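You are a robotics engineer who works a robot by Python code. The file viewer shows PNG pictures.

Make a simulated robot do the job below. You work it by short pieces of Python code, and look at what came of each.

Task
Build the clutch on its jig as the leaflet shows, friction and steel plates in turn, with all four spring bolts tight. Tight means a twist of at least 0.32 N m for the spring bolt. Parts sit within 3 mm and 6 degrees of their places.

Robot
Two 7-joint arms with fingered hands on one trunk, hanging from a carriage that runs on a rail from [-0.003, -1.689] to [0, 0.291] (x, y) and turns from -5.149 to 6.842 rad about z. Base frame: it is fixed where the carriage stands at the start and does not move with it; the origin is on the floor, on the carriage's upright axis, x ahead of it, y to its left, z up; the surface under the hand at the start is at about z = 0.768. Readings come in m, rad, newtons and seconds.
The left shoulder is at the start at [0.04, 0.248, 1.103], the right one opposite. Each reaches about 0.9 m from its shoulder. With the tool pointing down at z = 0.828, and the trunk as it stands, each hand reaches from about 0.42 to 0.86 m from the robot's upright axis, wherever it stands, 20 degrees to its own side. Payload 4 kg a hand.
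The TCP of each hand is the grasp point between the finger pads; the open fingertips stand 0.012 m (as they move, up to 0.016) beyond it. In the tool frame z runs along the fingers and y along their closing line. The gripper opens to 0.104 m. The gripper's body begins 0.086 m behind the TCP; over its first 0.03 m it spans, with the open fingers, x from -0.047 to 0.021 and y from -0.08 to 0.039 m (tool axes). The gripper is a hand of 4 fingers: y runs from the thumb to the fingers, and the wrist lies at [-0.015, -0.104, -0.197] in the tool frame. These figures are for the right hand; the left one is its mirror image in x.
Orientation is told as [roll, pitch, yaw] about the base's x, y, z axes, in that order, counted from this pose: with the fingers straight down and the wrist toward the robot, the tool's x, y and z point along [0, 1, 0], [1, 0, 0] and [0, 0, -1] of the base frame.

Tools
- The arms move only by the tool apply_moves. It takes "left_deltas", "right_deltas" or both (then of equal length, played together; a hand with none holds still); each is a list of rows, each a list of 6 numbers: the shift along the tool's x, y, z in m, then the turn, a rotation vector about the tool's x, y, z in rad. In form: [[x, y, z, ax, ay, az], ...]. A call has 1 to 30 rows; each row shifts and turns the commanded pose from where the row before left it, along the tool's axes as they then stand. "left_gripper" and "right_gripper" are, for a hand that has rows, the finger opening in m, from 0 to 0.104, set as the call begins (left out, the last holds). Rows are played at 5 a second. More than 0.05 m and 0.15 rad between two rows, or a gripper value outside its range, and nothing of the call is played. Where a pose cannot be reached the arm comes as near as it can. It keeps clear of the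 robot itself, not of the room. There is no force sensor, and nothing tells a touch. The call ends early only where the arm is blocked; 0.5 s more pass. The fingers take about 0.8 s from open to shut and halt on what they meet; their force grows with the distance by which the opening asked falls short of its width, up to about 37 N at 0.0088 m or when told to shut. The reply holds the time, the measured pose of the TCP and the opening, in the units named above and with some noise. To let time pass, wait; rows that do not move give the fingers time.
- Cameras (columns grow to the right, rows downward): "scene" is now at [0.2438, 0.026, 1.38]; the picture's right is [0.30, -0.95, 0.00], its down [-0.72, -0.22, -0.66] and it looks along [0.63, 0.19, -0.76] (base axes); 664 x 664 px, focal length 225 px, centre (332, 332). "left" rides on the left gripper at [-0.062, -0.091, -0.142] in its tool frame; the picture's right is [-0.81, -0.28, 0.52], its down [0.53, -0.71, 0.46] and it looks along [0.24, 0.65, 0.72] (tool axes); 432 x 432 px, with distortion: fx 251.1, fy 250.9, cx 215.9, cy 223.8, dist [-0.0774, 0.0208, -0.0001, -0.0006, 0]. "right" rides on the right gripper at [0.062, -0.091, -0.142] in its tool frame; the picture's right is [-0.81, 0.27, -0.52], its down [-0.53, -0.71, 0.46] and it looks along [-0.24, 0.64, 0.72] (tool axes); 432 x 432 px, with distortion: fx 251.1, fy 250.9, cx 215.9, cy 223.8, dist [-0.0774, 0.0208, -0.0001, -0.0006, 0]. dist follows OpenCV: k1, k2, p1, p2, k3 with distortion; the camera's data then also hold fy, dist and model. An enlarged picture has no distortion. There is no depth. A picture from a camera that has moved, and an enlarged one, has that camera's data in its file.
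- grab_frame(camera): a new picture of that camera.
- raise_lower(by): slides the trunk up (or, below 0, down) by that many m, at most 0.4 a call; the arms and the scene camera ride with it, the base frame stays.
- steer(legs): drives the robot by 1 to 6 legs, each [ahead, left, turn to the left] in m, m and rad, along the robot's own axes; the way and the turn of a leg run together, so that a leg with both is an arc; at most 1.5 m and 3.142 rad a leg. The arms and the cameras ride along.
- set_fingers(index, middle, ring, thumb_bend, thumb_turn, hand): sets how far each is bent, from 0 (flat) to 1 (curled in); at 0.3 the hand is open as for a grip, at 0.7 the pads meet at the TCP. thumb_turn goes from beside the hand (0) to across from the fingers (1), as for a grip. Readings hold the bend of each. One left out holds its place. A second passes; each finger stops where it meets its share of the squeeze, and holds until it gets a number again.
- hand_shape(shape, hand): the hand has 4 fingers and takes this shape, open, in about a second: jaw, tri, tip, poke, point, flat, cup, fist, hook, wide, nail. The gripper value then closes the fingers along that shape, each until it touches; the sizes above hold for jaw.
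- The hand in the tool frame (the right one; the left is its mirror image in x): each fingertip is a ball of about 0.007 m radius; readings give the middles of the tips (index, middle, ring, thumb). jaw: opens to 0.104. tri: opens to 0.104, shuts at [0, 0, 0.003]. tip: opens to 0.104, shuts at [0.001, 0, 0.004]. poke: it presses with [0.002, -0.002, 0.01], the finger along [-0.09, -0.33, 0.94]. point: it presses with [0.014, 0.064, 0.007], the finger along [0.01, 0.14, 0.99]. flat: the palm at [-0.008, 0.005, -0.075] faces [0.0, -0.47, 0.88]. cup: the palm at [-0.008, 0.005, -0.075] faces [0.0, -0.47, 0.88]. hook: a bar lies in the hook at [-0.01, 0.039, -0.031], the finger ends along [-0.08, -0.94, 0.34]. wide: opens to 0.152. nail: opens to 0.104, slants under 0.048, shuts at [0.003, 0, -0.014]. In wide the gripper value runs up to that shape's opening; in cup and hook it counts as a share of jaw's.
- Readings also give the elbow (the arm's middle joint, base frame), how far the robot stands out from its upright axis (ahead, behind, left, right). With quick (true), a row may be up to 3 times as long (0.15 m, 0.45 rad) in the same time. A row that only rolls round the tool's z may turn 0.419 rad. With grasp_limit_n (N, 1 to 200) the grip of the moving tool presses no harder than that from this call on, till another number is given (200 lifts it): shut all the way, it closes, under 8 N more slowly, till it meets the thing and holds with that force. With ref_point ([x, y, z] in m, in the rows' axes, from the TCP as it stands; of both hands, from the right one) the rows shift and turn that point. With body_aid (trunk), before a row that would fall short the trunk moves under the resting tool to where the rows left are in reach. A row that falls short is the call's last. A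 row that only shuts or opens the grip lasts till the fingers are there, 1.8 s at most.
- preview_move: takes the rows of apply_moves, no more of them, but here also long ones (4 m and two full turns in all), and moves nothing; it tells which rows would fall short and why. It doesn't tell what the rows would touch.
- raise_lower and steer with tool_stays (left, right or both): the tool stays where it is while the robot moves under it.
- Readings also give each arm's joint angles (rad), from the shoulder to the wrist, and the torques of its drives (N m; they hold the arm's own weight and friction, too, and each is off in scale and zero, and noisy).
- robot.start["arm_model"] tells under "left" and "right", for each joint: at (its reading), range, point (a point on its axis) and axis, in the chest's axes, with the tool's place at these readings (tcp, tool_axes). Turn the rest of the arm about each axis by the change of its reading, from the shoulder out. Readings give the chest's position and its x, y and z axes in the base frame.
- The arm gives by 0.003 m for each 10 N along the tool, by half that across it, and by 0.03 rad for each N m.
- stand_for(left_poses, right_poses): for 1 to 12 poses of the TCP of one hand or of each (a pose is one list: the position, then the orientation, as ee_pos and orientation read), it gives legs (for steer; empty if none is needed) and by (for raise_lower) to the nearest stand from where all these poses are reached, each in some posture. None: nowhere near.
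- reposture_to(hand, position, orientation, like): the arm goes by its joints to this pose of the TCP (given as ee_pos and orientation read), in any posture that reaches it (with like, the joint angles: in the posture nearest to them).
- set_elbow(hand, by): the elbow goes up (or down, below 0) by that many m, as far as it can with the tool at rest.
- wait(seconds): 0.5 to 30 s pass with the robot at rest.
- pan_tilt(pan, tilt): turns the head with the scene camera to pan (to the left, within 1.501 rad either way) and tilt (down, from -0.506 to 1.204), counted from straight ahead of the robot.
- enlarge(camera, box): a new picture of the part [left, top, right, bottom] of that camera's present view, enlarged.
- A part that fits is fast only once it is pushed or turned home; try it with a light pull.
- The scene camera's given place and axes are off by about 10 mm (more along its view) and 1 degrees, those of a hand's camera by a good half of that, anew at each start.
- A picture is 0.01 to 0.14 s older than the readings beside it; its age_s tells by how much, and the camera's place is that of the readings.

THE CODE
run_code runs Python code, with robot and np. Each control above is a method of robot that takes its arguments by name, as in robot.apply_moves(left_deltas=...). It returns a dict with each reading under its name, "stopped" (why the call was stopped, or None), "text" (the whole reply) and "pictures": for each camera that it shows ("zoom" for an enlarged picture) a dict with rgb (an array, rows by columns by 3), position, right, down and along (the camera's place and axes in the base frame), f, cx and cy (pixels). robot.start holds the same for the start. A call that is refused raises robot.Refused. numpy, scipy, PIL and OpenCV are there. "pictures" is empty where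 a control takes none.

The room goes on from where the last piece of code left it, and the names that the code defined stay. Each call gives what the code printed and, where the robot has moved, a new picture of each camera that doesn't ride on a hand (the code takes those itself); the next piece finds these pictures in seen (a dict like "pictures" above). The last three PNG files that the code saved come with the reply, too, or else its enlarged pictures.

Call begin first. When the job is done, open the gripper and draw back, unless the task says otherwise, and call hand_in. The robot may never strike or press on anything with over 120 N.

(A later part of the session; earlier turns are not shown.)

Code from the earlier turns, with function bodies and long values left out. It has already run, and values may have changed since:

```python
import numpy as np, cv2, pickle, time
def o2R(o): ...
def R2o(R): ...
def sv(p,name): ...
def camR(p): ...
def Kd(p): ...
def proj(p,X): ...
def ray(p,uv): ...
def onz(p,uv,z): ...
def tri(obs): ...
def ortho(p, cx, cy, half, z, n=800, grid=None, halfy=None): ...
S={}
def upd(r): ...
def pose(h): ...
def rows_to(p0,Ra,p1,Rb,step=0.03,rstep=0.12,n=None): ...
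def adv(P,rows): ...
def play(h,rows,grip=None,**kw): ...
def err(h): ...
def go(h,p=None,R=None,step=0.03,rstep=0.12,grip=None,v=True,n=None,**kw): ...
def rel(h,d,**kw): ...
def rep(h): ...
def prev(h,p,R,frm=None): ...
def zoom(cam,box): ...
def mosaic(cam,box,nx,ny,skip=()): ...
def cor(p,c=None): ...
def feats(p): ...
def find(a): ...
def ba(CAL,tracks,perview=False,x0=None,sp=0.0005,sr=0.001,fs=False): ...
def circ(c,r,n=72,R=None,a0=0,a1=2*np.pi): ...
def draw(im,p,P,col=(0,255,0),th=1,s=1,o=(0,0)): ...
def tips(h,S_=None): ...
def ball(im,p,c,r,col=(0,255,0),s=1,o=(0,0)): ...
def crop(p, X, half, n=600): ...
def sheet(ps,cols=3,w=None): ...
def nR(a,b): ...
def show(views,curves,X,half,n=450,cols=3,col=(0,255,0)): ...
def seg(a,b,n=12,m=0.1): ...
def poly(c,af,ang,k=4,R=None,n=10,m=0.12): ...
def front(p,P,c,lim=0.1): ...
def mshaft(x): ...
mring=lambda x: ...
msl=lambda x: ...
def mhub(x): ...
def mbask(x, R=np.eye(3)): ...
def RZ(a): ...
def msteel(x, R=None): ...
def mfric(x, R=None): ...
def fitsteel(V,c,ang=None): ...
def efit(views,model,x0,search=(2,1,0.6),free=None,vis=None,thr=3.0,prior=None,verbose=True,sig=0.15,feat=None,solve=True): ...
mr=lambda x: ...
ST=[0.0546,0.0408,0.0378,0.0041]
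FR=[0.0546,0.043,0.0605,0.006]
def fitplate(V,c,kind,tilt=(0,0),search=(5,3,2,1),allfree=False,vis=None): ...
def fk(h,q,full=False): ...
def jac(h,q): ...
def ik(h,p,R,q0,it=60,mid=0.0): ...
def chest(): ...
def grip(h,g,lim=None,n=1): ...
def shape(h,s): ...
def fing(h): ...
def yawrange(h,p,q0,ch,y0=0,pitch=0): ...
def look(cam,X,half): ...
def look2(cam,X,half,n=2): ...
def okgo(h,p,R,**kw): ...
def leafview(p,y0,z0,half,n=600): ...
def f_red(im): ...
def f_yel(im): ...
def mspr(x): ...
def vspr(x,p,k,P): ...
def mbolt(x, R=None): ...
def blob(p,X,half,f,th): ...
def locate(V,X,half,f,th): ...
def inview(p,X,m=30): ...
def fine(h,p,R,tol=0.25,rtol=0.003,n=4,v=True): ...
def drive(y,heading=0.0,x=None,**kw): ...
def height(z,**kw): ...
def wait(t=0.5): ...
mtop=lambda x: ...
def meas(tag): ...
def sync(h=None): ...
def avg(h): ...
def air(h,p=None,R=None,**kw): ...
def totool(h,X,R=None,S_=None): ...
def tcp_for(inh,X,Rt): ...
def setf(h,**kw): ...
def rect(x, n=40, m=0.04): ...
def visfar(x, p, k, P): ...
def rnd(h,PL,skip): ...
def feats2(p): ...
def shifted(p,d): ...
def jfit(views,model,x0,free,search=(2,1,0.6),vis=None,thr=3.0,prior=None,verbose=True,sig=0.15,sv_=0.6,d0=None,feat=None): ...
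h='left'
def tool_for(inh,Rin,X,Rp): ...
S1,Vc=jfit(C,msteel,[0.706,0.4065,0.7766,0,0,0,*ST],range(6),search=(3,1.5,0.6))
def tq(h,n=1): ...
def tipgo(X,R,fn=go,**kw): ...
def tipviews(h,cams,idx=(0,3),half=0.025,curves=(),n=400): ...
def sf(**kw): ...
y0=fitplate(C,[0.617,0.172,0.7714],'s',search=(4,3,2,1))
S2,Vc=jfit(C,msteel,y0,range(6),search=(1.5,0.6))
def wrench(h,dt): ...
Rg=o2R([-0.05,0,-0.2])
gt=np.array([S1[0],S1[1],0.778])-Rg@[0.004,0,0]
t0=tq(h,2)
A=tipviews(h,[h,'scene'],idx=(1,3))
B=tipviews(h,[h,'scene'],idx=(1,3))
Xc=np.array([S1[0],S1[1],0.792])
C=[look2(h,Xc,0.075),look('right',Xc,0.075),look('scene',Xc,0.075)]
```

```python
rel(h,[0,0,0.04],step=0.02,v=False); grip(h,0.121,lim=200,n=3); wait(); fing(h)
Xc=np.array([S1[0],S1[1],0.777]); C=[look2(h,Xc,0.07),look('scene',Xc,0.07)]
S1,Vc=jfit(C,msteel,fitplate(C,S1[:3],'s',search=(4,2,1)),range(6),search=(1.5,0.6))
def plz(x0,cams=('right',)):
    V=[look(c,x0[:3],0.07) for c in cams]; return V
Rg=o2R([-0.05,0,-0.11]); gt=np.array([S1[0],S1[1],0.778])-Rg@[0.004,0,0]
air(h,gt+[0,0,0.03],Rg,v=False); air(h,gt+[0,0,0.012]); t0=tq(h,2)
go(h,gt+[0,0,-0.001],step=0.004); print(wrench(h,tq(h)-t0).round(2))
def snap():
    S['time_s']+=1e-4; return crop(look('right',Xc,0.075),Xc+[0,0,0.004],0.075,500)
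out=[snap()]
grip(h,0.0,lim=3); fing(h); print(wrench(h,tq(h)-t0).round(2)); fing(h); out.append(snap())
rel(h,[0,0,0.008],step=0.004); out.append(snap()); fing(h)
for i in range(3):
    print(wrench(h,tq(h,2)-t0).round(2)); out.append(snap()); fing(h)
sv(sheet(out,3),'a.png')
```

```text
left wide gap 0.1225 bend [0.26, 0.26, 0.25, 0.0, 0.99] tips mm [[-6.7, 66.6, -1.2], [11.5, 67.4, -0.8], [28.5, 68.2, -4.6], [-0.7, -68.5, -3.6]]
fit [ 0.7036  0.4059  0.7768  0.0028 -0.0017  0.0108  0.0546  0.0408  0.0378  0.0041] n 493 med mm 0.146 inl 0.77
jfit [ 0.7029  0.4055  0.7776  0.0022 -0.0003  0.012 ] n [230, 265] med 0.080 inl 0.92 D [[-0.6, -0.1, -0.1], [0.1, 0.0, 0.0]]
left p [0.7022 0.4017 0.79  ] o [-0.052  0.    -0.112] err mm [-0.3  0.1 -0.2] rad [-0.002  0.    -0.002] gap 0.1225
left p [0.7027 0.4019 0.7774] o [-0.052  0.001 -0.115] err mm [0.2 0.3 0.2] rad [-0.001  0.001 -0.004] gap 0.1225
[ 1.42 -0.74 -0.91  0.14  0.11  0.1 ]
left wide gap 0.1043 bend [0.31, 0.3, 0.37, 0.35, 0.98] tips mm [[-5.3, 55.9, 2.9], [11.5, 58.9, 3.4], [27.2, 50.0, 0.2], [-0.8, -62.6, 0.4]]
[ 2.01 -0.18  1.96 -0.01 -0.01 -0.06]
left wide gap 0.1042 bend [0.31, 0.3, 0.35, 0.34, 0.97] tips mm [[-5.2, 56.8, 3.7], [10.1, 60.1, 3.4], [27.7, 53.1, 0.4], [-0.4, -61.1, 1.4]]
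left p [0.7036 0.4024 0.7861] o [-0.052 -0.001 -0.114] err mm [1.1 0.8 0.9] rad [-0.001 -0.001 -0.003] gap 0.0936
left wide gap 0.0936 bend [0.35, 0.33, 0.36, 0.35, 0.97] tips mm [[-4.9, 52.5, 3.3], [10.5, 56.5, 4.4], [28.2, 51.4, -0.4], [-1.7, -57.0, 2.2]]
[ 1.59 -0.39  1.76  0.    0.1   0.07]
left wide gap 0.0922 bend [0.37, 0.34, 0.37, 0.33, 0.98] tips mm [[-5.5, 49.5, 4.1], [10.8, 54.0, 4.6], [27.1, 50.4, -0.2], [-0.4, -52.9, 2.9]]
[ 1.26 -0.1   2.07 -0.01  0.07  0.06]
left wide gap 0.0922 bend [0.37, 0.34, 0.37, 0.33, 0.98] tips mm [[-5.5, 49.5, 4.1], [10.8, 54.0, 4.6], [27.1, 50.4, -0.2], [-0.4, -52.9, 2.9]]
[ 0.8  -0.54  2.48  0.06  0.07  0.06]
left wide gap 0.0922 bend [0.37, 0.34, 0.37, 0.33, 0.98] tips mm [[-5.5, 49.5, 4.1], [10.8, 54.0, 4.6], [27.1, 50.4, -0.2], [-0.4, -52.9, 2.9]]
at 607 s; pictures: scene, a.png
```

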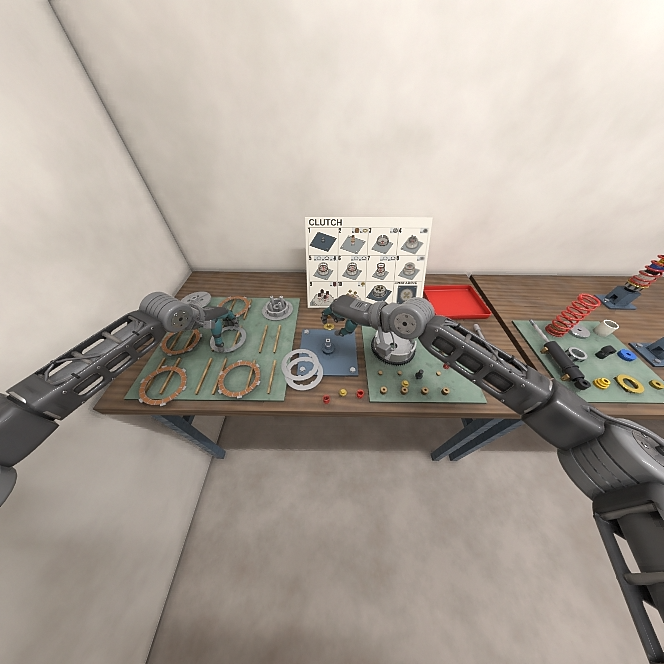

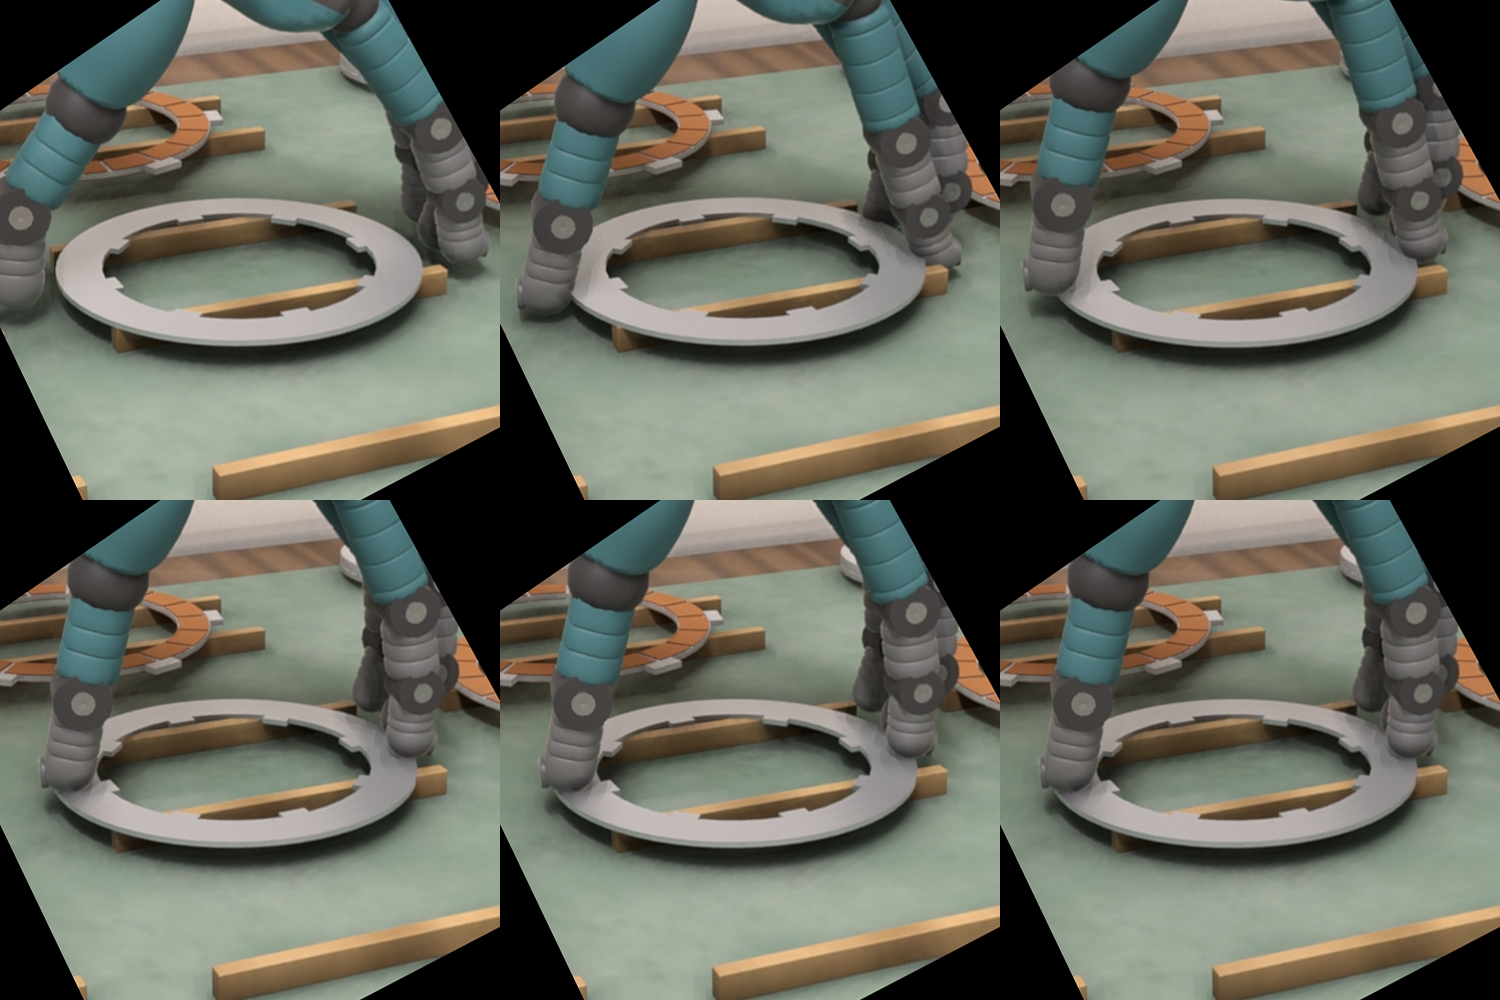

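```python
grip(h,0.12,lim=200,n=2); rel(h,[0,0,0.05],step=0.02,v=False); shape(h,'nail'); grip(h,0.029,n=3); wait(); fing(h)
C=[look2(h,Xc,0.07),look('scene',Xc,0.07),look('right',Xc,0.07)]
S1,Vc=jfit(C,msteel,fitplate(C,S1[:3],'s',search=(4,2,1)),range(6),search=(1.5,0.6))
def nailpose(P,ang,r,zt,inside='index',pitch=0.0,roll=0.0):
    u=np.array([np.cos(ang),np.sin(ang),0]); Rp=nR(P[3],P[4])
    X=np.array(P[:3])+Rp@u*r; yaw=ang+(np.pi if inside=='index' else 0); yaw=(yaw+np.pi)%(2*np.pi)-np.pi
    Rg=o2R([roll,pitch,yaw]); return X-Rg@np.array([-0.003 if h=='left' else 0.003,-0.001,zt]),Rg
ang=(S1[5]+np.pi/8)%(np.pi/4)-np.pi/8+np.pi
gt,Rg=nailpose(S1,ang,0.0462,-0.0098); print(gt)
air(h,gt+[0,0,0.04],Rg,v=False); air(h,gt+[0,0,0.025],v=False); air(h,gt+[0,0,0.012]); t0=tq(h,2)
go(h,gt,step=0.004); print(wrench(h,tq(h)-t0).round(2))
Xp=gt+[0,0,0.01]
def snap(X,half,cam='right',n=500):
    S['time_s']+=1e-4; return crop(look(cam,X,half*1.1),X,half,n)
out=[snap(Xp,0.03)]
grip(h,0.0,lim=8); print(wrench(h,tq(h)-t0).round(2)); fing(h); out.append(snap(Xp,0.03))
rel(h,[0,0,0.015],step=0.004); wait(); fing(h); out.append(snap(Xp+[0,0,0.015],0.03))
def plate_now(x0,mod=msteel,cams=None,search=(3,1.5,0.6),half=0.07):
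    S['time_s']+=1e-4
    C=[(look2 if c==h else look)(c,x0[:3],half) for c in (cams or [h,'right','scene'])]
    return jfit(C,mod,x0,range(6),search=search)
y1,Vc=plate_now(S1+np.r_[0,0,0.012,0,0.06,0,0,0,0,0])
sv(sheet(out,3),'a.png'); sv(show(Vc,msteel(y1),y1[:3],0.07,500),'b.png')
```

```text
left nail gap 0.028 bend [0.71, 0.93, 0.95, 0.5, 1.0] tips mm [[-2.3, 20.6, -13.3], [7.8, -2.1, -47.2], [25.0, -7.3, -55.2], [-2.2, -22.8, -15.0]]
fit [ 0.7012  0.4065  0.7772 -0.0076  0.0846  0.2735  0.0546  0.0408  0.0378  0.0041] n 348 med mm 0.247 inl 0.57
jfit [ 0.7011  0.4064  0.7768 -0.0067  0.0917  0.2695] n [87, 136, 145] med 0.295 inl 0.51 D [[-0.1, -0.2, -0.3], [0.1, 0.1, 0.2], [-0.3, -0.0, -0.3]]
[0.6569 0.3972 0.7712]
left p [0.6567 0.3977 0.7823] o [0.002 0.    0.272] err mm [-0.2  0.5 -0.9] rad [0.001 0.001 0.001] gap 0.028
left p [0.6567 0.3983 0.7703] o [ 0.004 -0.001  0.271] err mm [-0.2  1.1 -0.9] rad [0.003 0.    0.   ] gap 0.028
[ 0.02 -0.27  0.09  0.07  0.06  0.  ]
[ 0.2   0.35 -0.11 -0.06 -0.   -0.04]
left nail gap 0.0 bend [0.77, 0.96, 0.97, 0.5, 1.0] tips mm [[-3.7, 3.3, -14.3], [8.0, -2.5, -51.2], [25.8, -7.1, -59.8], [-1.9, -6.7, -15.5]]
left p [0.6574 0.3981 0.7855] o [ 0.002 -0.001  0.273] err mm [ 0.5  0.9 -0.7] rad [ 0.001 -0.     0.002] gap 0.0
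left nail gap 0.0 bend [0.77, 1.0, 1.0, 0.5, 1.0] tips mm [[-3.7, 3.3, -14.3], [8.4, -2.2, -58.4], [24.9, -4.5, -66.2], [-1.9, -6.7, -15.5]]
jfit [0.7001 0.4061 0.7887 0.0139 0.176  0.2723] n [87, 136, 109] med 0.275 inl 0.53 D [[0.7, -0.3, 0.5], [-0.3, -0.0, -0.4], [-0.1, 0.1, -0.0]]
at 621 s; pictures: scene, a.png, b.png
```

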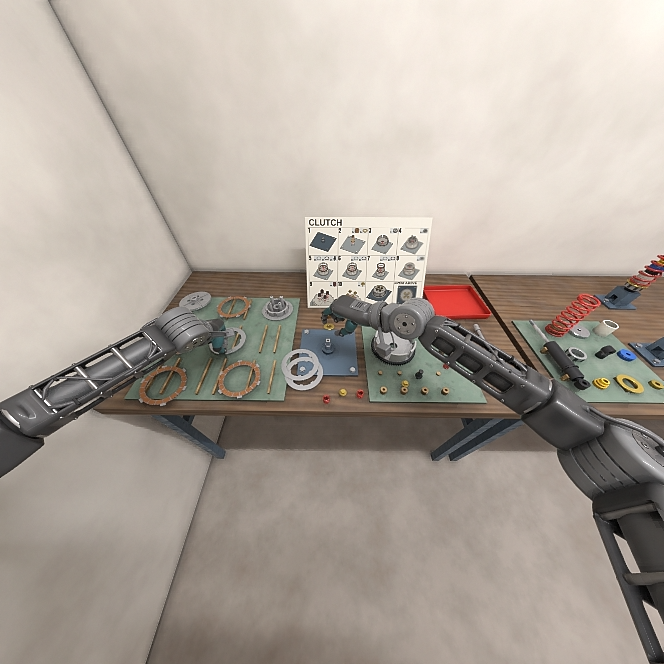

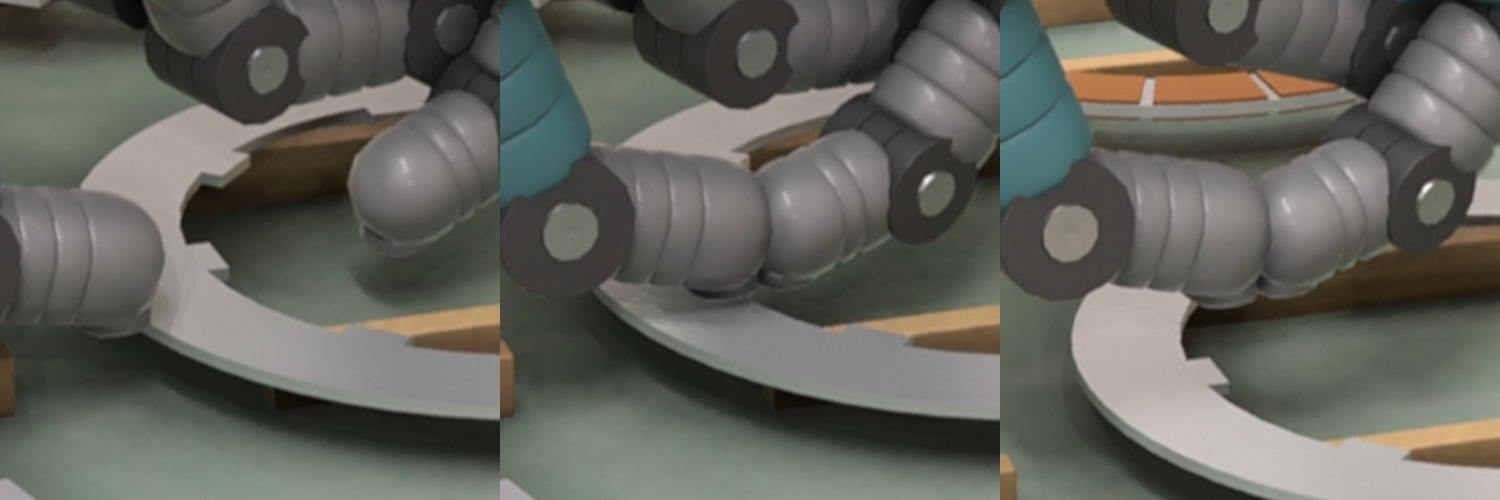

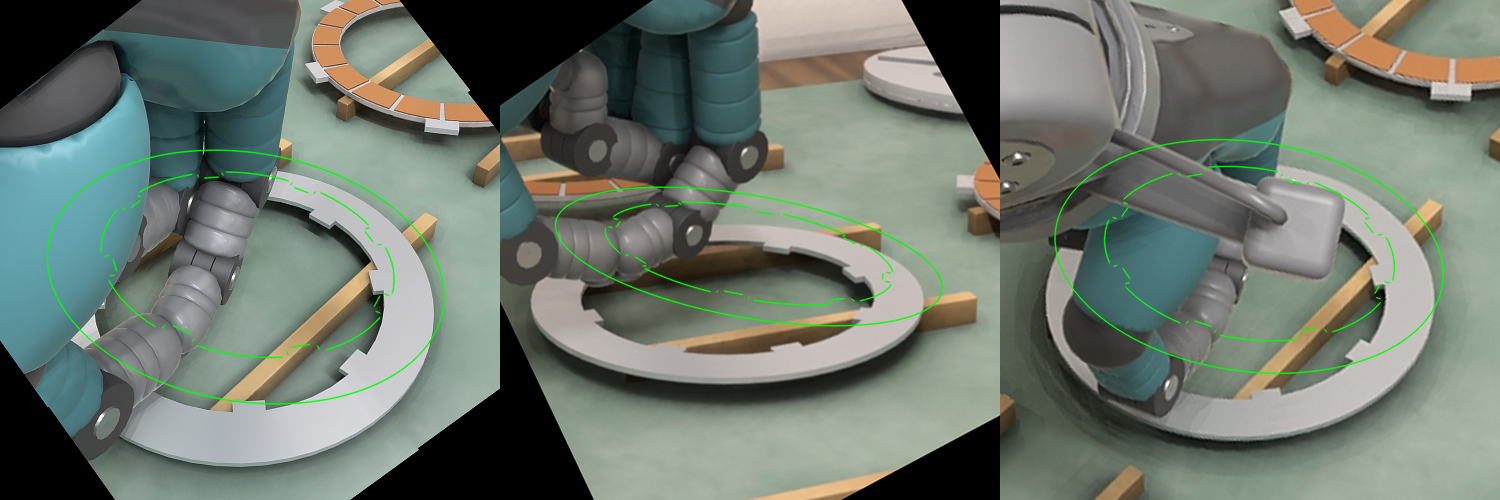

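```python
lib14=r'''
def coarse(V,X0,radii,rng=0.025,s=0.0005,R=None):
    X0=np.array(X0,float); rm=max(radii)+0.002; half=rm+rng; n=int(round(2*half/s)); tot=0
    m=int(round(rm/s)); jj,ii=np.meshgrid(np.arange(-m,m+1),np.arange(-m,m+1)); rr=np.hypot(jj,ii)*s+1e-9
    K=sum(np.exp(-.5*((rr-r)/0.0005)**2) for r in radii).astype(np.float32); th=np.arctan2(ii,jj)
    for p in V:
        im=ortho(cor(p),X0[0],X0[1],half,X0[2],n=n); val=cv2.erode((im.max(2)>0).astype(np.uint8),np.ones((5,5),np.uint8))
        im=cv2.GaussianBlur(im.astype(np.float32),(0,0),0.8); gx=cv2.Sobel(im,-1,1,0)/8; gy=cv2.Sobel(im,-1,0,1)/8
        a=(gx**2-gy**2).sum(2); b=(2*gx*gy).sum(2); mg=np.hypot(a,b); w=val/(mg+60)
        tot=tot+cv2.matchTemplate((a*w).astype(np.float32),(K*np.cos(2*th)).astype(np.float32),cv2.TM_CCORR)+cv2.matchTemplate((b*w).astype(np.float32),(K*np.sin(2*th)).astype(np.float32),cv2.TM_CCORR)
    i,j=np.unravel_index(tot.argmax(),tot.shape); sc=2*half/n
    return np.array([X0[0]+half-(i+m+.5)*sc,X0[1]+half-(j+m+.5)*sc,X0[2]])
def findplate(V,X0,kind,rng=0.02,need=0.8,tilt=(0,0)):
    D,mod=(ST,msteel) if kind=='s' else (FR,mfric)
    c=coarse(V,X0,D[:2],rng); y=fitplate(V,c,kind,tilt=tilt,search=(2,1.5,1)); y,Vc=jfit(V,mod,y,range(6),search=(1.5,0.6))
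    if jfit.inl<need: sv(show(Vc,mod(y),y[:3],0.075,500),'bad.png'); raise RuntimeError('poor fit')
    return y,Vc
def views(X,half,cams):
    S['time_s']+=1e-4
    return [(look if c=='scene' or half<0.045 else look2)(c,X,half) for c in cams]
def tq(h,n=1):
    o=[]
    for i in range(n): wait(); o.append(S[h+'_joint torques'])
    return np.mean(o,0)
'''
open('lib14.py','w').write(lib14); exec(lib14); FR=[0.0552,0.0428,0.0601,0.0061]
grip(h,0.029,lim=200,n=2); air(h,[0.70,0.46,0.86],[0,0,0],v=False); wait(); fing(h); print(S['left_elbow'])
S1,Vc=findplate(views([0.695,0.406,0.7777],0.08,[h,'right','scene']),[0.695,0.406,0.7777],'s')
sv(show(Vc,msteel(S1),S1[:3],0.07,500),'b.png')
```

```text
left nail gap 0.0287 bend [0.7, 0.93, 0.95, 0.5, 1.0] tips mm [[-1.8, 22.3, -14.2], [9.2, -4.3, -46.5], [24.4, -7.6, -55.7], [-2.1, -21.3, -15.3]]
[0.2566, 0.5697, 1.0217]
fit [ 0.6929  0.4039  0.7781 -0.      0.0003  0.0175  0.0546  0.0408  0.0378  0.0041] n 843 med mm 0.111 inl 0.79
jfit [ 0.693   0.404   0.7784 -0.0006  0.001   0.0175] n [281, 281, 272] med 0.061 inl 0.99 D [[-0.0, 0.2, 0.2], [0.3, 0.3, 0.2], [-0.1, -0.1, -0.1]]
at 624 s; pictures: scene, b.png
```

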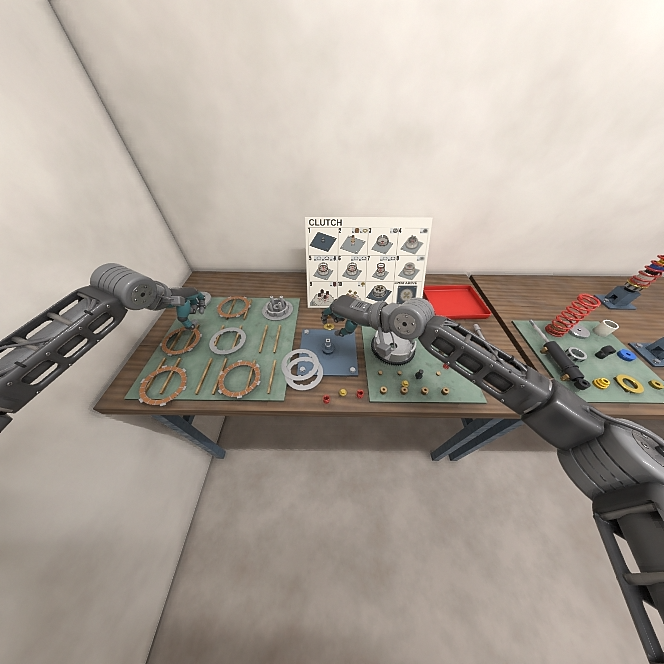

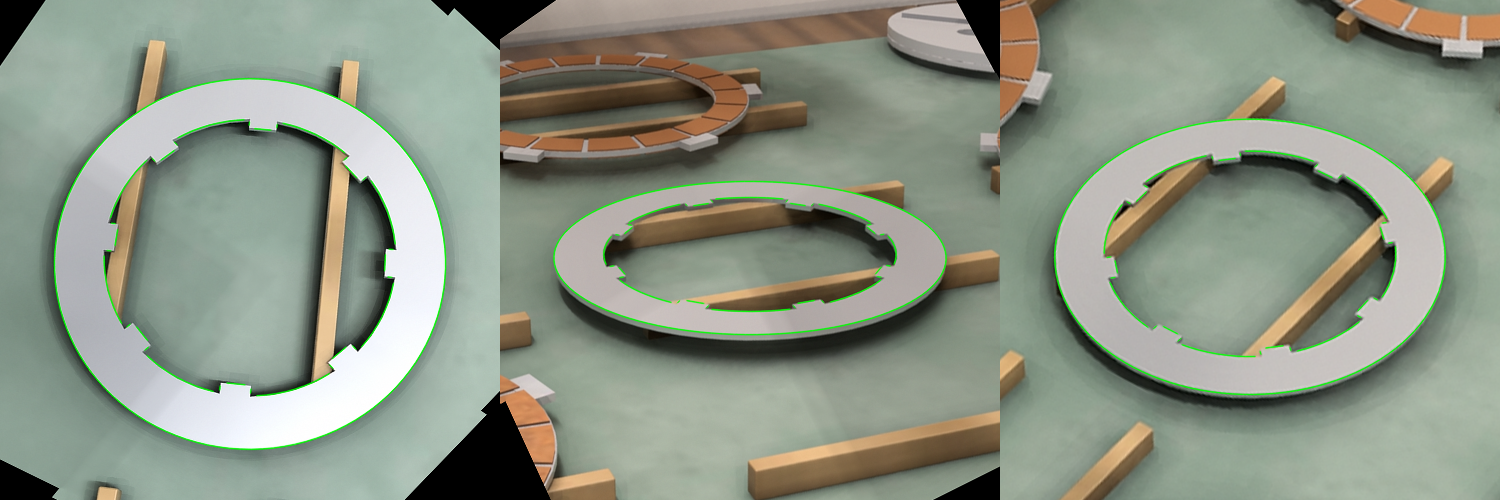

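```python
S1[2]=0.7779
ang=(S1[5]+np.pi/8)%(np.pi/4)-np.pi/8+np.pi
gt,Rg=nailpose(S1,ang,0.0462,-0.0098); print(gt)
air(h,gt+[0,0,0.05],Rg,v=False); air(h,gt+[0,0,0.025],v=False); air(h,gt+[0,0,0.012]); t0=tq(h,2)
go(h,gt,step=0.004); print(wrench(h,tq(h)-t0).round(2))
Xp=gt+[0,0,0.01]
out=[snap(Xp,0.03)]
grip(h,0.0,lim=8); print(wrench(h,tq(h)-t0).round(2)); fing(h); out.append(snap(Xp,0.03))
rel(h,[0,0,0.015],step=0.004); wait(); fing(h); out.append(snap(Xp+[0,0,0.015],0.03))
sv(sheet(out,3),'a.png')
C=views(S1[:3]+[0,0,0.012],0.07,[h,'right','scene'])
best=None
for tl in (0.0,0.06,0.12,0.18):
    y0=np.array([S1[0],S1[1],S1[2]+0.015-0.046*tl,0,tl,*S1[5:]]); y0=efit(C,msteel,y0,search=(3,1.5),free=range(6),verbose=False)
    if best is None or efit.score>best[0]: best=(efit.score,y0)
y1,Vc=jfit(C,msteel,best[1],range(6),search=(1.5,0.6)); sv(show(Vc,msteel(y1),y1[:3],0.07,500),'b.png')
```

```text
[0.6477 0.4062 0.7681]
left p [0.6471 0.4064 0.7802] o [ 0.    -0.005  0.017] err mm [-0.6  0.2  0.1] rad [ 0.    -0.003 -0.001] gap 0.0287
left p [0.6484 0.4053 0.7681] o [ 0.    -0.005  0.017] err mm [ 0.7 -0.9 -0. ] rad [ 0.    -0.002 -0.   ] gap 0.0287
[ 0.33 -0.08 -0.59  0.02  0.01  0.07]
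[-0.44 -0.27  1.42 -0.01  0.01  0.01]
left nail gap 0.0092 bend [0.74, 0.98, 0.99, 0.5, 1.0] tips mm [[-2.6, 10.5, -12.7], [8.8, -2.6, -53.3], [25.1, -6.1, -61.5], [-3.6, -15.1, -15.3]]
left p [0.6477 0.406  0.7831] o [-0.002 -0.007  0.017] err mm [-0.  -0.2 -0. ] rad [-0.002 -0.004 -0.   ] gap 0.0087
left nail gap 0.0087 bend [0.74, 0.98, 1.0, 0.5, 1.0] tips mm [[-2.5, 11.2, -12.3], [7.6, -3.3, -54.2], [25.3, -5.6, -62.0], [-3.1, -14.3, -14.1]]
jfit [0.6924 0.4077 0.7856 0.0008 0.1304 0.0875] n [185, 253, 213] med 0.075 inl 0.87 D [[0.2, -0.1, 0.8], [0.4, 0.1, -0.3], [-0.2, -0.0, -0.1]]
at 634 s; pictures: scene, a.png, b.png
```

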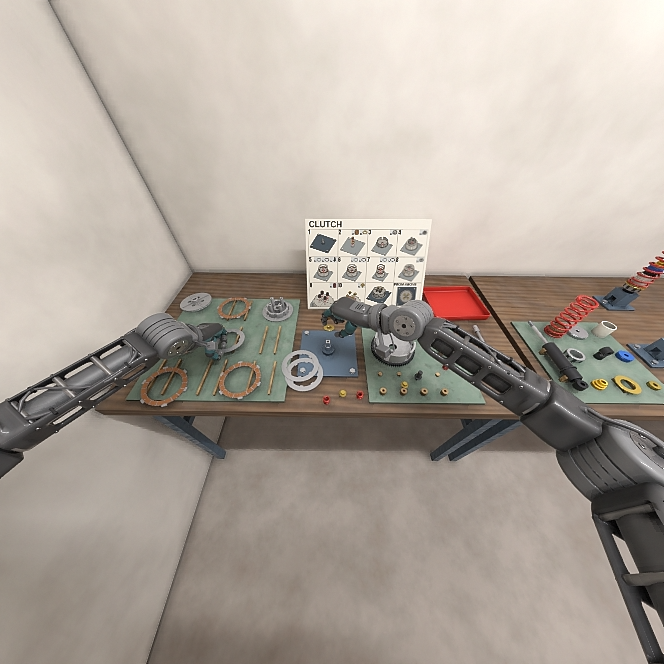

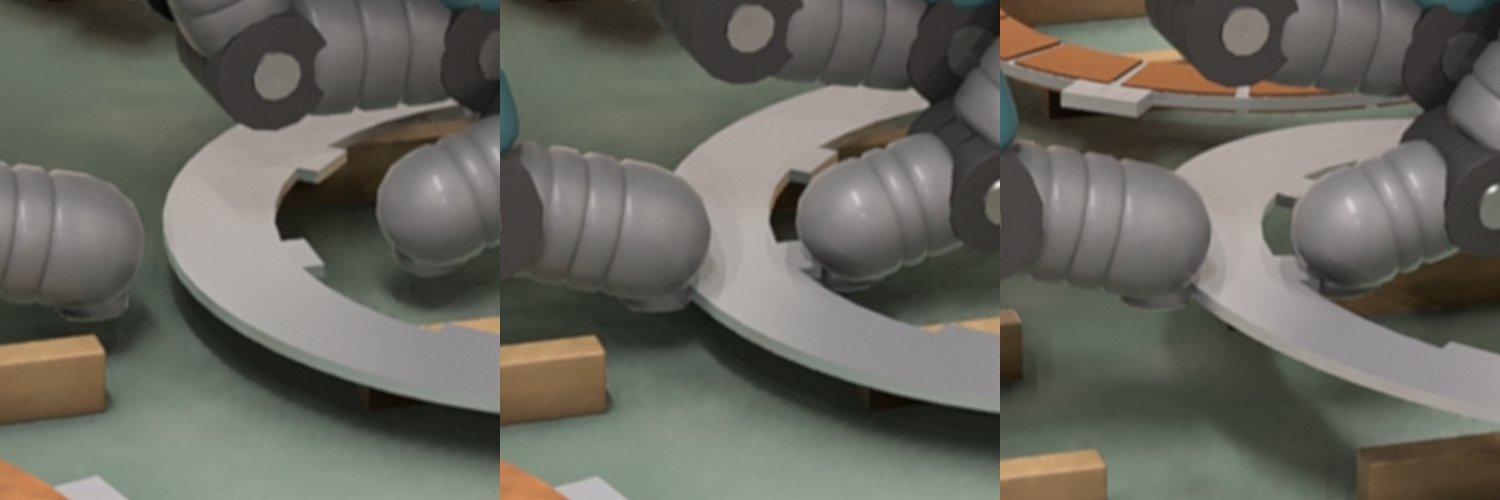

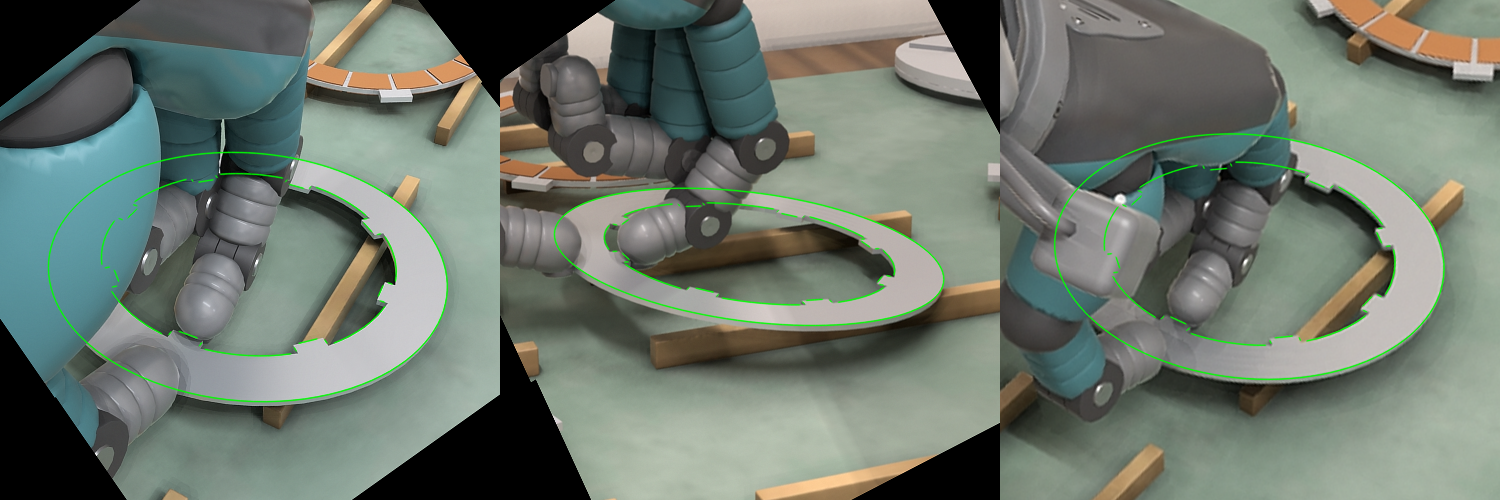

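```python
def track(y,mod=msteel,cams=None,search=(3,1.5,0.6),half=0.07,d=None,need=0.75):
    y=np.array(y,float)
    if d is not None: y[:3]+=d
    C=views(y[:3],half,cams or [h,'right','scene'])
    y,Vc=jfit(C,mod,y,range(6),search=search); track.V=Vc
    if jfit.inl<need: sv(show(Vc,mod(y),y[:3],half,500),'bad.png'); raise RuntimeError('poor fit')
    return y
rel(h,[0,0,0.008],step=0.004); y1=track(y1,d=[0,0,0.008])
wait(8); y1=track(y1)
grip(h,0.0,lim=14,n=3); fing(h); y1=track(y1,search=(4,2,1,0.6))
wait(8); y1=track(y1)
sv(show(track.V,msteel(y1),y1[:3],0.07,500),'b.png'); sv(snap(pose(h)[0]+[0,0,0.01],0.025,n=700),'a.png')
```

```text
left p [0.6488 0.4061 0.7905] o [-0.002 -0.007  0.017] err mm [ 1.1 -0.1 -0.6] rad [-0.002 -0.004 -0.   ] gap 0.0089
jfit [ 0.6922  0.4064  0.7951 -0.0065  0.0985  0.0647] n [184, 246, 233] med 0.070 inl 0.87 D [[0.2, -0.4, 0.2], [0.3, 0.4, 0.3], [-0.1, -0.0, -0.1]]
jfit [0.6921 0.4085 0.796  0.0008 0.082  0.1075] n [184, 256, 216] med 0.067 inl 0.89 D [[0.3, -0.3, 0.0], [0.1, 0.2, 0.2], [-0.1, 0.0, -0.0]]
left nail gap 0.0079 bend [0.74, 0.98, 1.0, 0.5, 1.0] tips mm [[-2.7, 10.0, -12.9], [8.0, -3.9, -54.0], [25.3, -6.7, -61.9], [-2.3, -14.9, -13.9]]
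jfit [ 0.6916  0.4056  0.799  -0.0194 -0.0009  0.0396] n [163, 205, 205] med 0.140 inl 0.73 D [[0.3, -0.2, 0.1], [0.3, -0.1, 0.1], [-0.1, 0.1, -0.0]]
Traceback (most recent call last):
  File "code80", line 11, in <module>
    grip(h,0.0,lim=14,n=3); fing(h); y1=track(y1,search=(4,2,1,0.6))
                                        ~~~~~^^^^^^^^^^^^^^^^^^^^^^^
  File "code80", line 7, in track
    if jfit.inl<need: sv(show(Vc,mod(y),y[:3],half,500),'bad.png'); raise RuntimeError('poor fit')
                                                                    ^^^^^^^^^^^^^^^^^^^^^^^^^^^^^^
RuntimeError: poor fit
at 643 s; pictures: scene, bad.png
```

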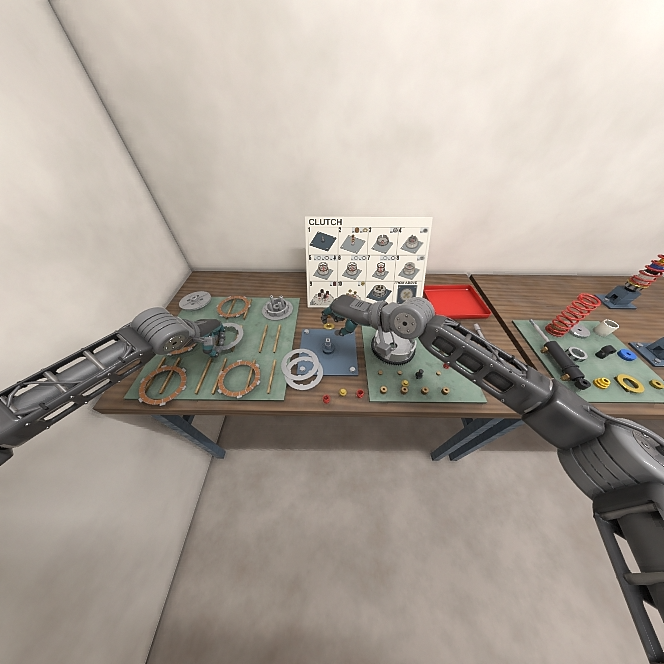

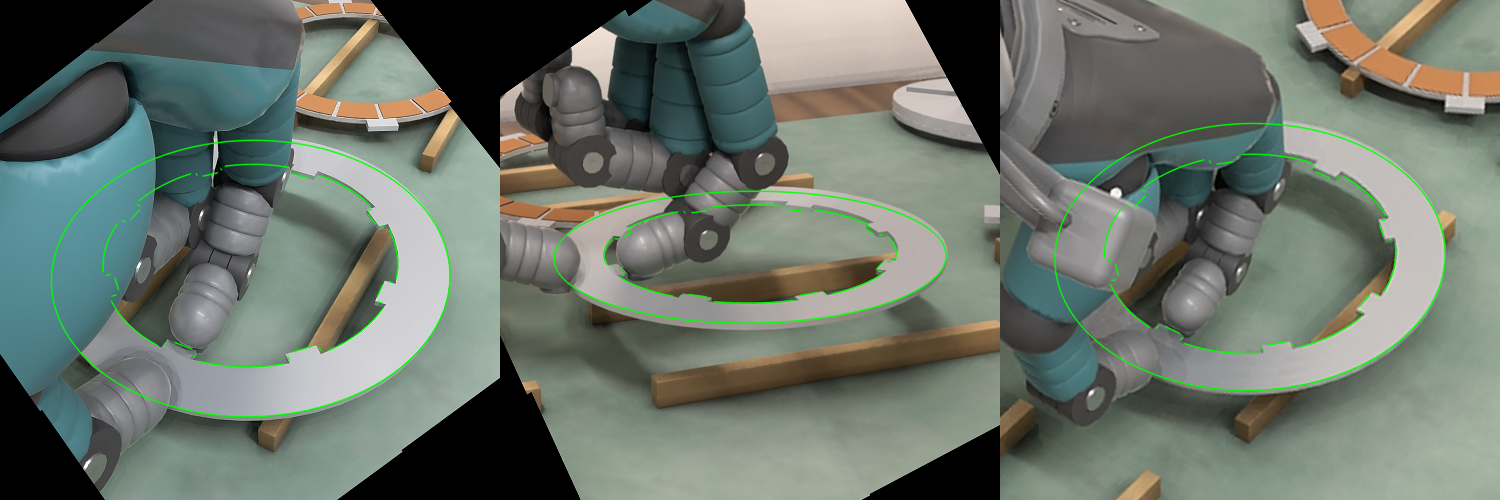

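```python
def track2(y,mod=msteel,cams=None,half=0.07,d=None,dts=((0,0),(0.04,0),(-0.04,0),(0,0.05),(0,-0.05))):
    y=np.array(y,float)
    if d is not None: y[:3]+=d
    C=views(y[:3],half,cams or [h,'right','scene']); best=None
    for da,db in dts:
        y0=y.copy(); y0[3]+=da; y0[4]+=db
        y0=efit(C,mod,y0,search=(4,2,1),free=range(6),verbose=False)
        if best is None or efit.score>best[0]: best=(efit.score,y0)
    y,Vc=jfit(C,mod,best[1],range(6),search=(1.5,0.6)); track.V=Vc
    return y
y1=np.array([0.6916,0.4056,0.799,0.02,0,0.04,*ST])
for i in range(4): y1=track2(y1); wait(1)
grip(h,0.0,lim=24,n=3); fing(h)
for i in range(4): y1=track2(y1); wait(1)
sv(show(track.V,msteel(y1),y1[:3],0.07,500),'b.png'); sv(snap(pose(h)[0]+[0,0,0.01],0.025,n=700),'a.png')
```

```text
jfit [ 0.6915  0.4054  0.7999 -0.0057 -0.0124  0.0325] n [177, 253, 219] med 0.080 inl 0.87 D [[0.3, -0.4, 0.0], [0.1, 0.3, 0.2], [-0.1, 0.0, -0.0]]
jfit [ 0.6916  0.4055  0.7997 -0.0068 -0.0077  0.0318] n [180, 249, 219] med 0.073 inl 0.90 D [[0.3, -0.3, 0.1], [0.1, 0.2, 0.1], [-0.1, 0.0, -0.1]]
jfit [ 0.6915  0.4055  0.7997 -0.0068 -0.0075  0.0317] n [179, 250, 223] med 0.076 inl 0.88 D [[0.3, -0.4, 0.1], [0.1, 0.2, 0.1], [-0.1, 0.0, -0.1]]
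jfit [ 0.6916  0.4055  0.7997 -0.0069 -0.0079  0.0317] n [182, 249, 224] med 0.078 inl 0.90 D [[0.3, -0.3, 0.1], [0.1, 0.3, 0.1], [-0.1, 0.0, -0.0]]
left nail gap 0.0076 bend [0.74, 0.96, 0.98, 0.5, 1.0] tips mm [[-3.4, 10.4, -13.7], [8.0, -3.9, -51.0], [25.3, -6.3, -58.4], [-2.7, -14.2, -15.2]]
jfit [ 0.6919  0.4085  0.7965 -0.0294  0.029   0.1094] n [109, 128, 152] med 0.311 inl 0.50 D [[0.1, -0.7, 0.2], [0.3, -0.2, -0.3], [-0.1, 0.2, 0.0]]
jfit [0.6914 0.4085 0.7941 0.0294 0.1208 0.1126] n [158, 173, 197] med 0.275 inl 0.53 D [[0.3, -0.3, -0.0], [0.0, 0.2, 0.3], [-0.1, 0.0, -0.1]]
jfit [ 0.6916  0.4084  0.7921 -0.0274  0.1478  0.1015] n [183, 237, 228] med 0.074 inl 0.86 D [[0.3, -0.3, 0.1], [0.1, 0.3, 0.2], [-0.1, 0.0, -0.1]]
jfit [ 0.6917  0.4084  0.792  -0.0275  0.1476  0.1014] n [186, 237, 224] med 0.074 inl 0.87 D [[0.3, -0.3, 0.1], [0.2, 0.2, 0.1], [-0.1, 0.0, -0.1]]
at 652 s; pictures: scene, b.png, a.png
```

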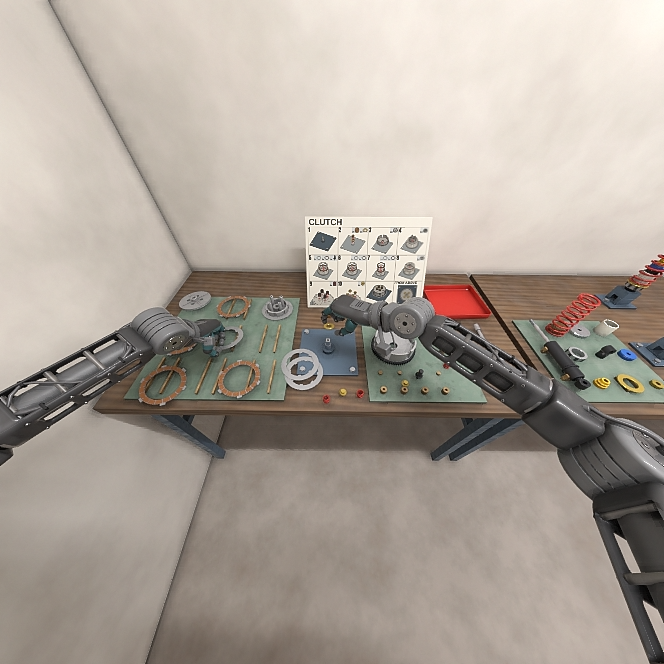

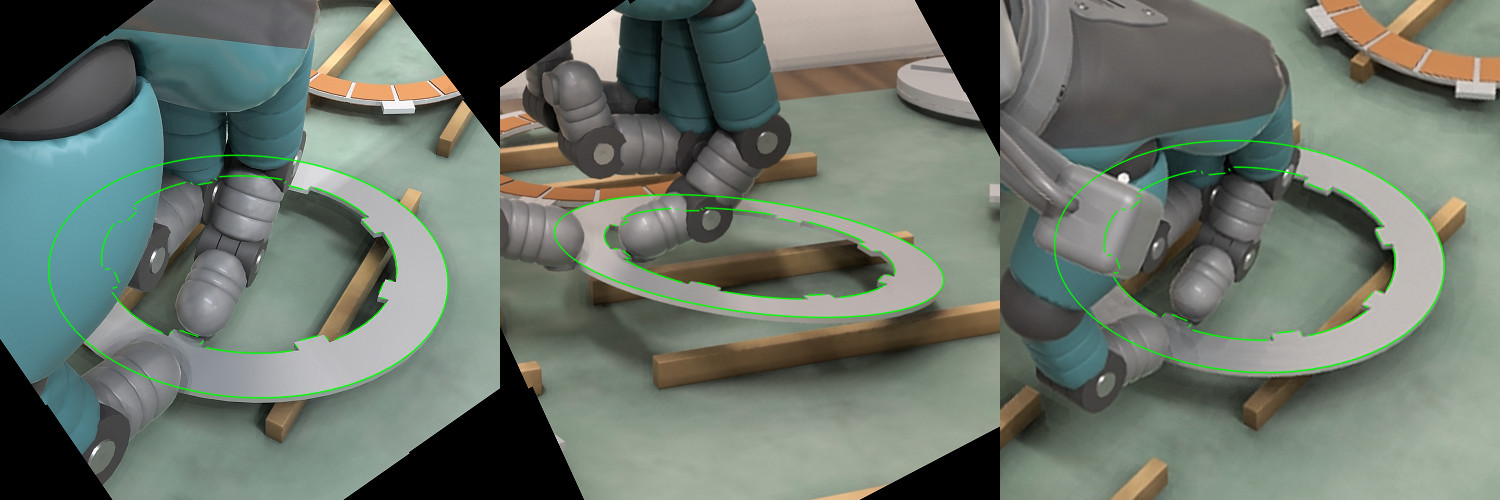

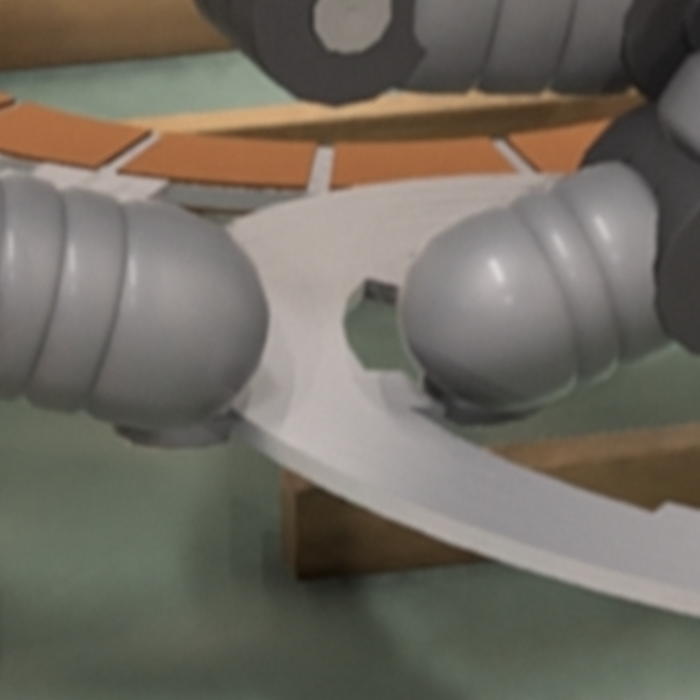

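```python
rel(h,[0.012,-0.002,0],step=0.005,v=False); rel(h,[0,0,-0.0225],step=0.004); print(wrench(h,tq(h)-t0).round(2))
grip(h,0.034,lim=200,n=2); rel(h,[0,0,0.04],step=0.008,v=False); air(h,[0.70,0.42,0.86],[0,0,0],v=False); wait()
S1,Vc=findplate(views([0.703,0.406,0.7777],0.08,[h,'right','scene']),[0.703,0.406,0.7777],'s')
air('right',[0.64,-0.02,0.86],[0,-0.5,0.95],v=False)
air(h,[0.66,0.25,0.87],[0,0,0.0],v=False,grip=0.029); wait(); fing(h)
S2,Vc=findplate(views([0.61,0.17,0.771],0.08,[h,'right','scene']),[0.612,0.169,0.7712],'s',rng=0.008)
ang=(S2[5]+np.pi/8)%(np.pi/4)-np.pi/8
gt,Rg=nailpose(S2,ang,0.0462,-0.0098,inside='thumb',pitch=0.02); print(gt)
air(h,gt+[0,0,0.05],Rg,v=False); air(h,gt+[0,0,0.025],v=False); air(h,gt+[0,0,0.012]); t0=tq(h,2)
for dz in(0.002,0.0,-0.0015):
    go(h,gt+[0,0,dz],step=0.004); w=wrench(h,tq(h)-t0); print(w.round(2))
    if w[2]>2: break
Xp=gt+[0,0,0.01]; out=[snap(Xp,0.03)]
grip(h,0.0,lim=12); print(wrench(h,tq(h)-t0).round(2)); fing(h); out.append(snap(Xp,0.03))
rel(h,[0,0,0.022],step=0.003); wait(); fing(h); out.append(snap(Xp+[0,0,0.02],0.03))
sv(sheet(out,3),'a.png')
C=views(S2[:3]+[0,0,0.015],0.07,[h,'right','scene']); sv(show(C,[],S2[:3]+[0,0,0.015],0.07,500),'b.png')
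```

```text
left p [0.6611 0.4047 0.7697] o [-0.001 -0.008  0.018] err mm [1.4 0.5 1.1] rad [-0.001 -0.005  0.001] gap 0.0075
[-1.4   0.44  2.35 -0.1  -0.1   0.02]
fit [0.7036 0.4058 0.7778 0.0009 0.001  0.0892 0.0546 0.0408 0.0378 0.0041] n 752 med mm 0.124 inl 0.80
jfit [0.7036 0.4055 0.7779 0.0001 0.001  0.0894] n [265, 281, 275] med 0.063 inl 0.99 D [[-0.5, 1.0, 0.9], [0.4, 0.1, -0.1], [0.0, -0.3, -0.2]]
left nail gap 0.029 bend [0.71, 0.93, 0.95, 0.5, 1.0] tips mm [[-1.5, 20.9, -14.2], [8.6, -4.5, -46.9], [24.8, -6.8, -54.5], [-1.7, -21.3, -14.9]]
fit [ 0.6111  0.1693  0.7705 -0.0018  0.0035  0.0639  0.0546  0.0408  0.0378  0.0041] n 712 med mm 0.094 inl 0.82
jfit [ 0.6118  0.1699  0.7709 -0.0011  0.0019  0.0637] n [218, 281, 278] med 0.068 inl 0.96 D [[0.7, 0.6, 0.9], [0.6, 0.4, 0.5], [-0.3, -0.3, -0.4]]
[0.6585 0.1759 0.761 ]
left p [0.6585 0.1766 0.7727] o [0.    0.017 0.063] err mm [-0.   0.7 -0.3] rad [ 0.    -0.002 -0.   ] gap 0.029
left p [0.6595 0.1755 0.7631] o [0.    0.017 0.063] err mm [ 1.  -0.4  0.1] rad [ 0.    -0.001 -0.   ] gap 0.029
[ 0.16  0.49 -0.08 -0.05  0.06 -0.04]
left p [0.6604 0.1759 0.7615] o [-0.001  0.018  0.061] err mm [ 1.9 -0.   0.5] rad [-0.001 -0.    -0.002] gap 0.029
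[ 0.33  0.17  0.34  0.    0.07 -0.  ]
left p [0.6595 0.1764 0.7603] o [0.    0.014 0.06 ] err mm [1.  0.5 0.8] rad [ 0.001 -0.004 -0.003] gap 0.0296
[ 0.12  0.01  3.01 -0.03 -0.09  0.05]
[ 1.49 -0.39  3.25  0.02  0.    0.  ]
left nail gap 0.01 bend [0.74, 0.97, 0.98, 0.5, 1.0] tips mm [[-3.2, 11.7, -12.9], [8.1, -2.7, -53.2], [24.7, -6.6, -59.9], [-3.0, -13.9, -14.2]]
left p [0.6582 0.1756 0.7815] o [-0.003  0.019  0.062] err mm [-0.3 -0.3 -0. ] rad [-0.003  0.    -0.001] gap 0.0089
left nail gap 0.0089 bend [0.74, 0.97, 0.98, 0.5, 1.0] tips mm [[-3.2, 11.7, -12.9], [8.1, -2.7, -53.2], [24.7, -6.6, -59.9], [-3.4, -14.5, -14.9]]
at 675 s; pictures: scene, a.png, b.png
```

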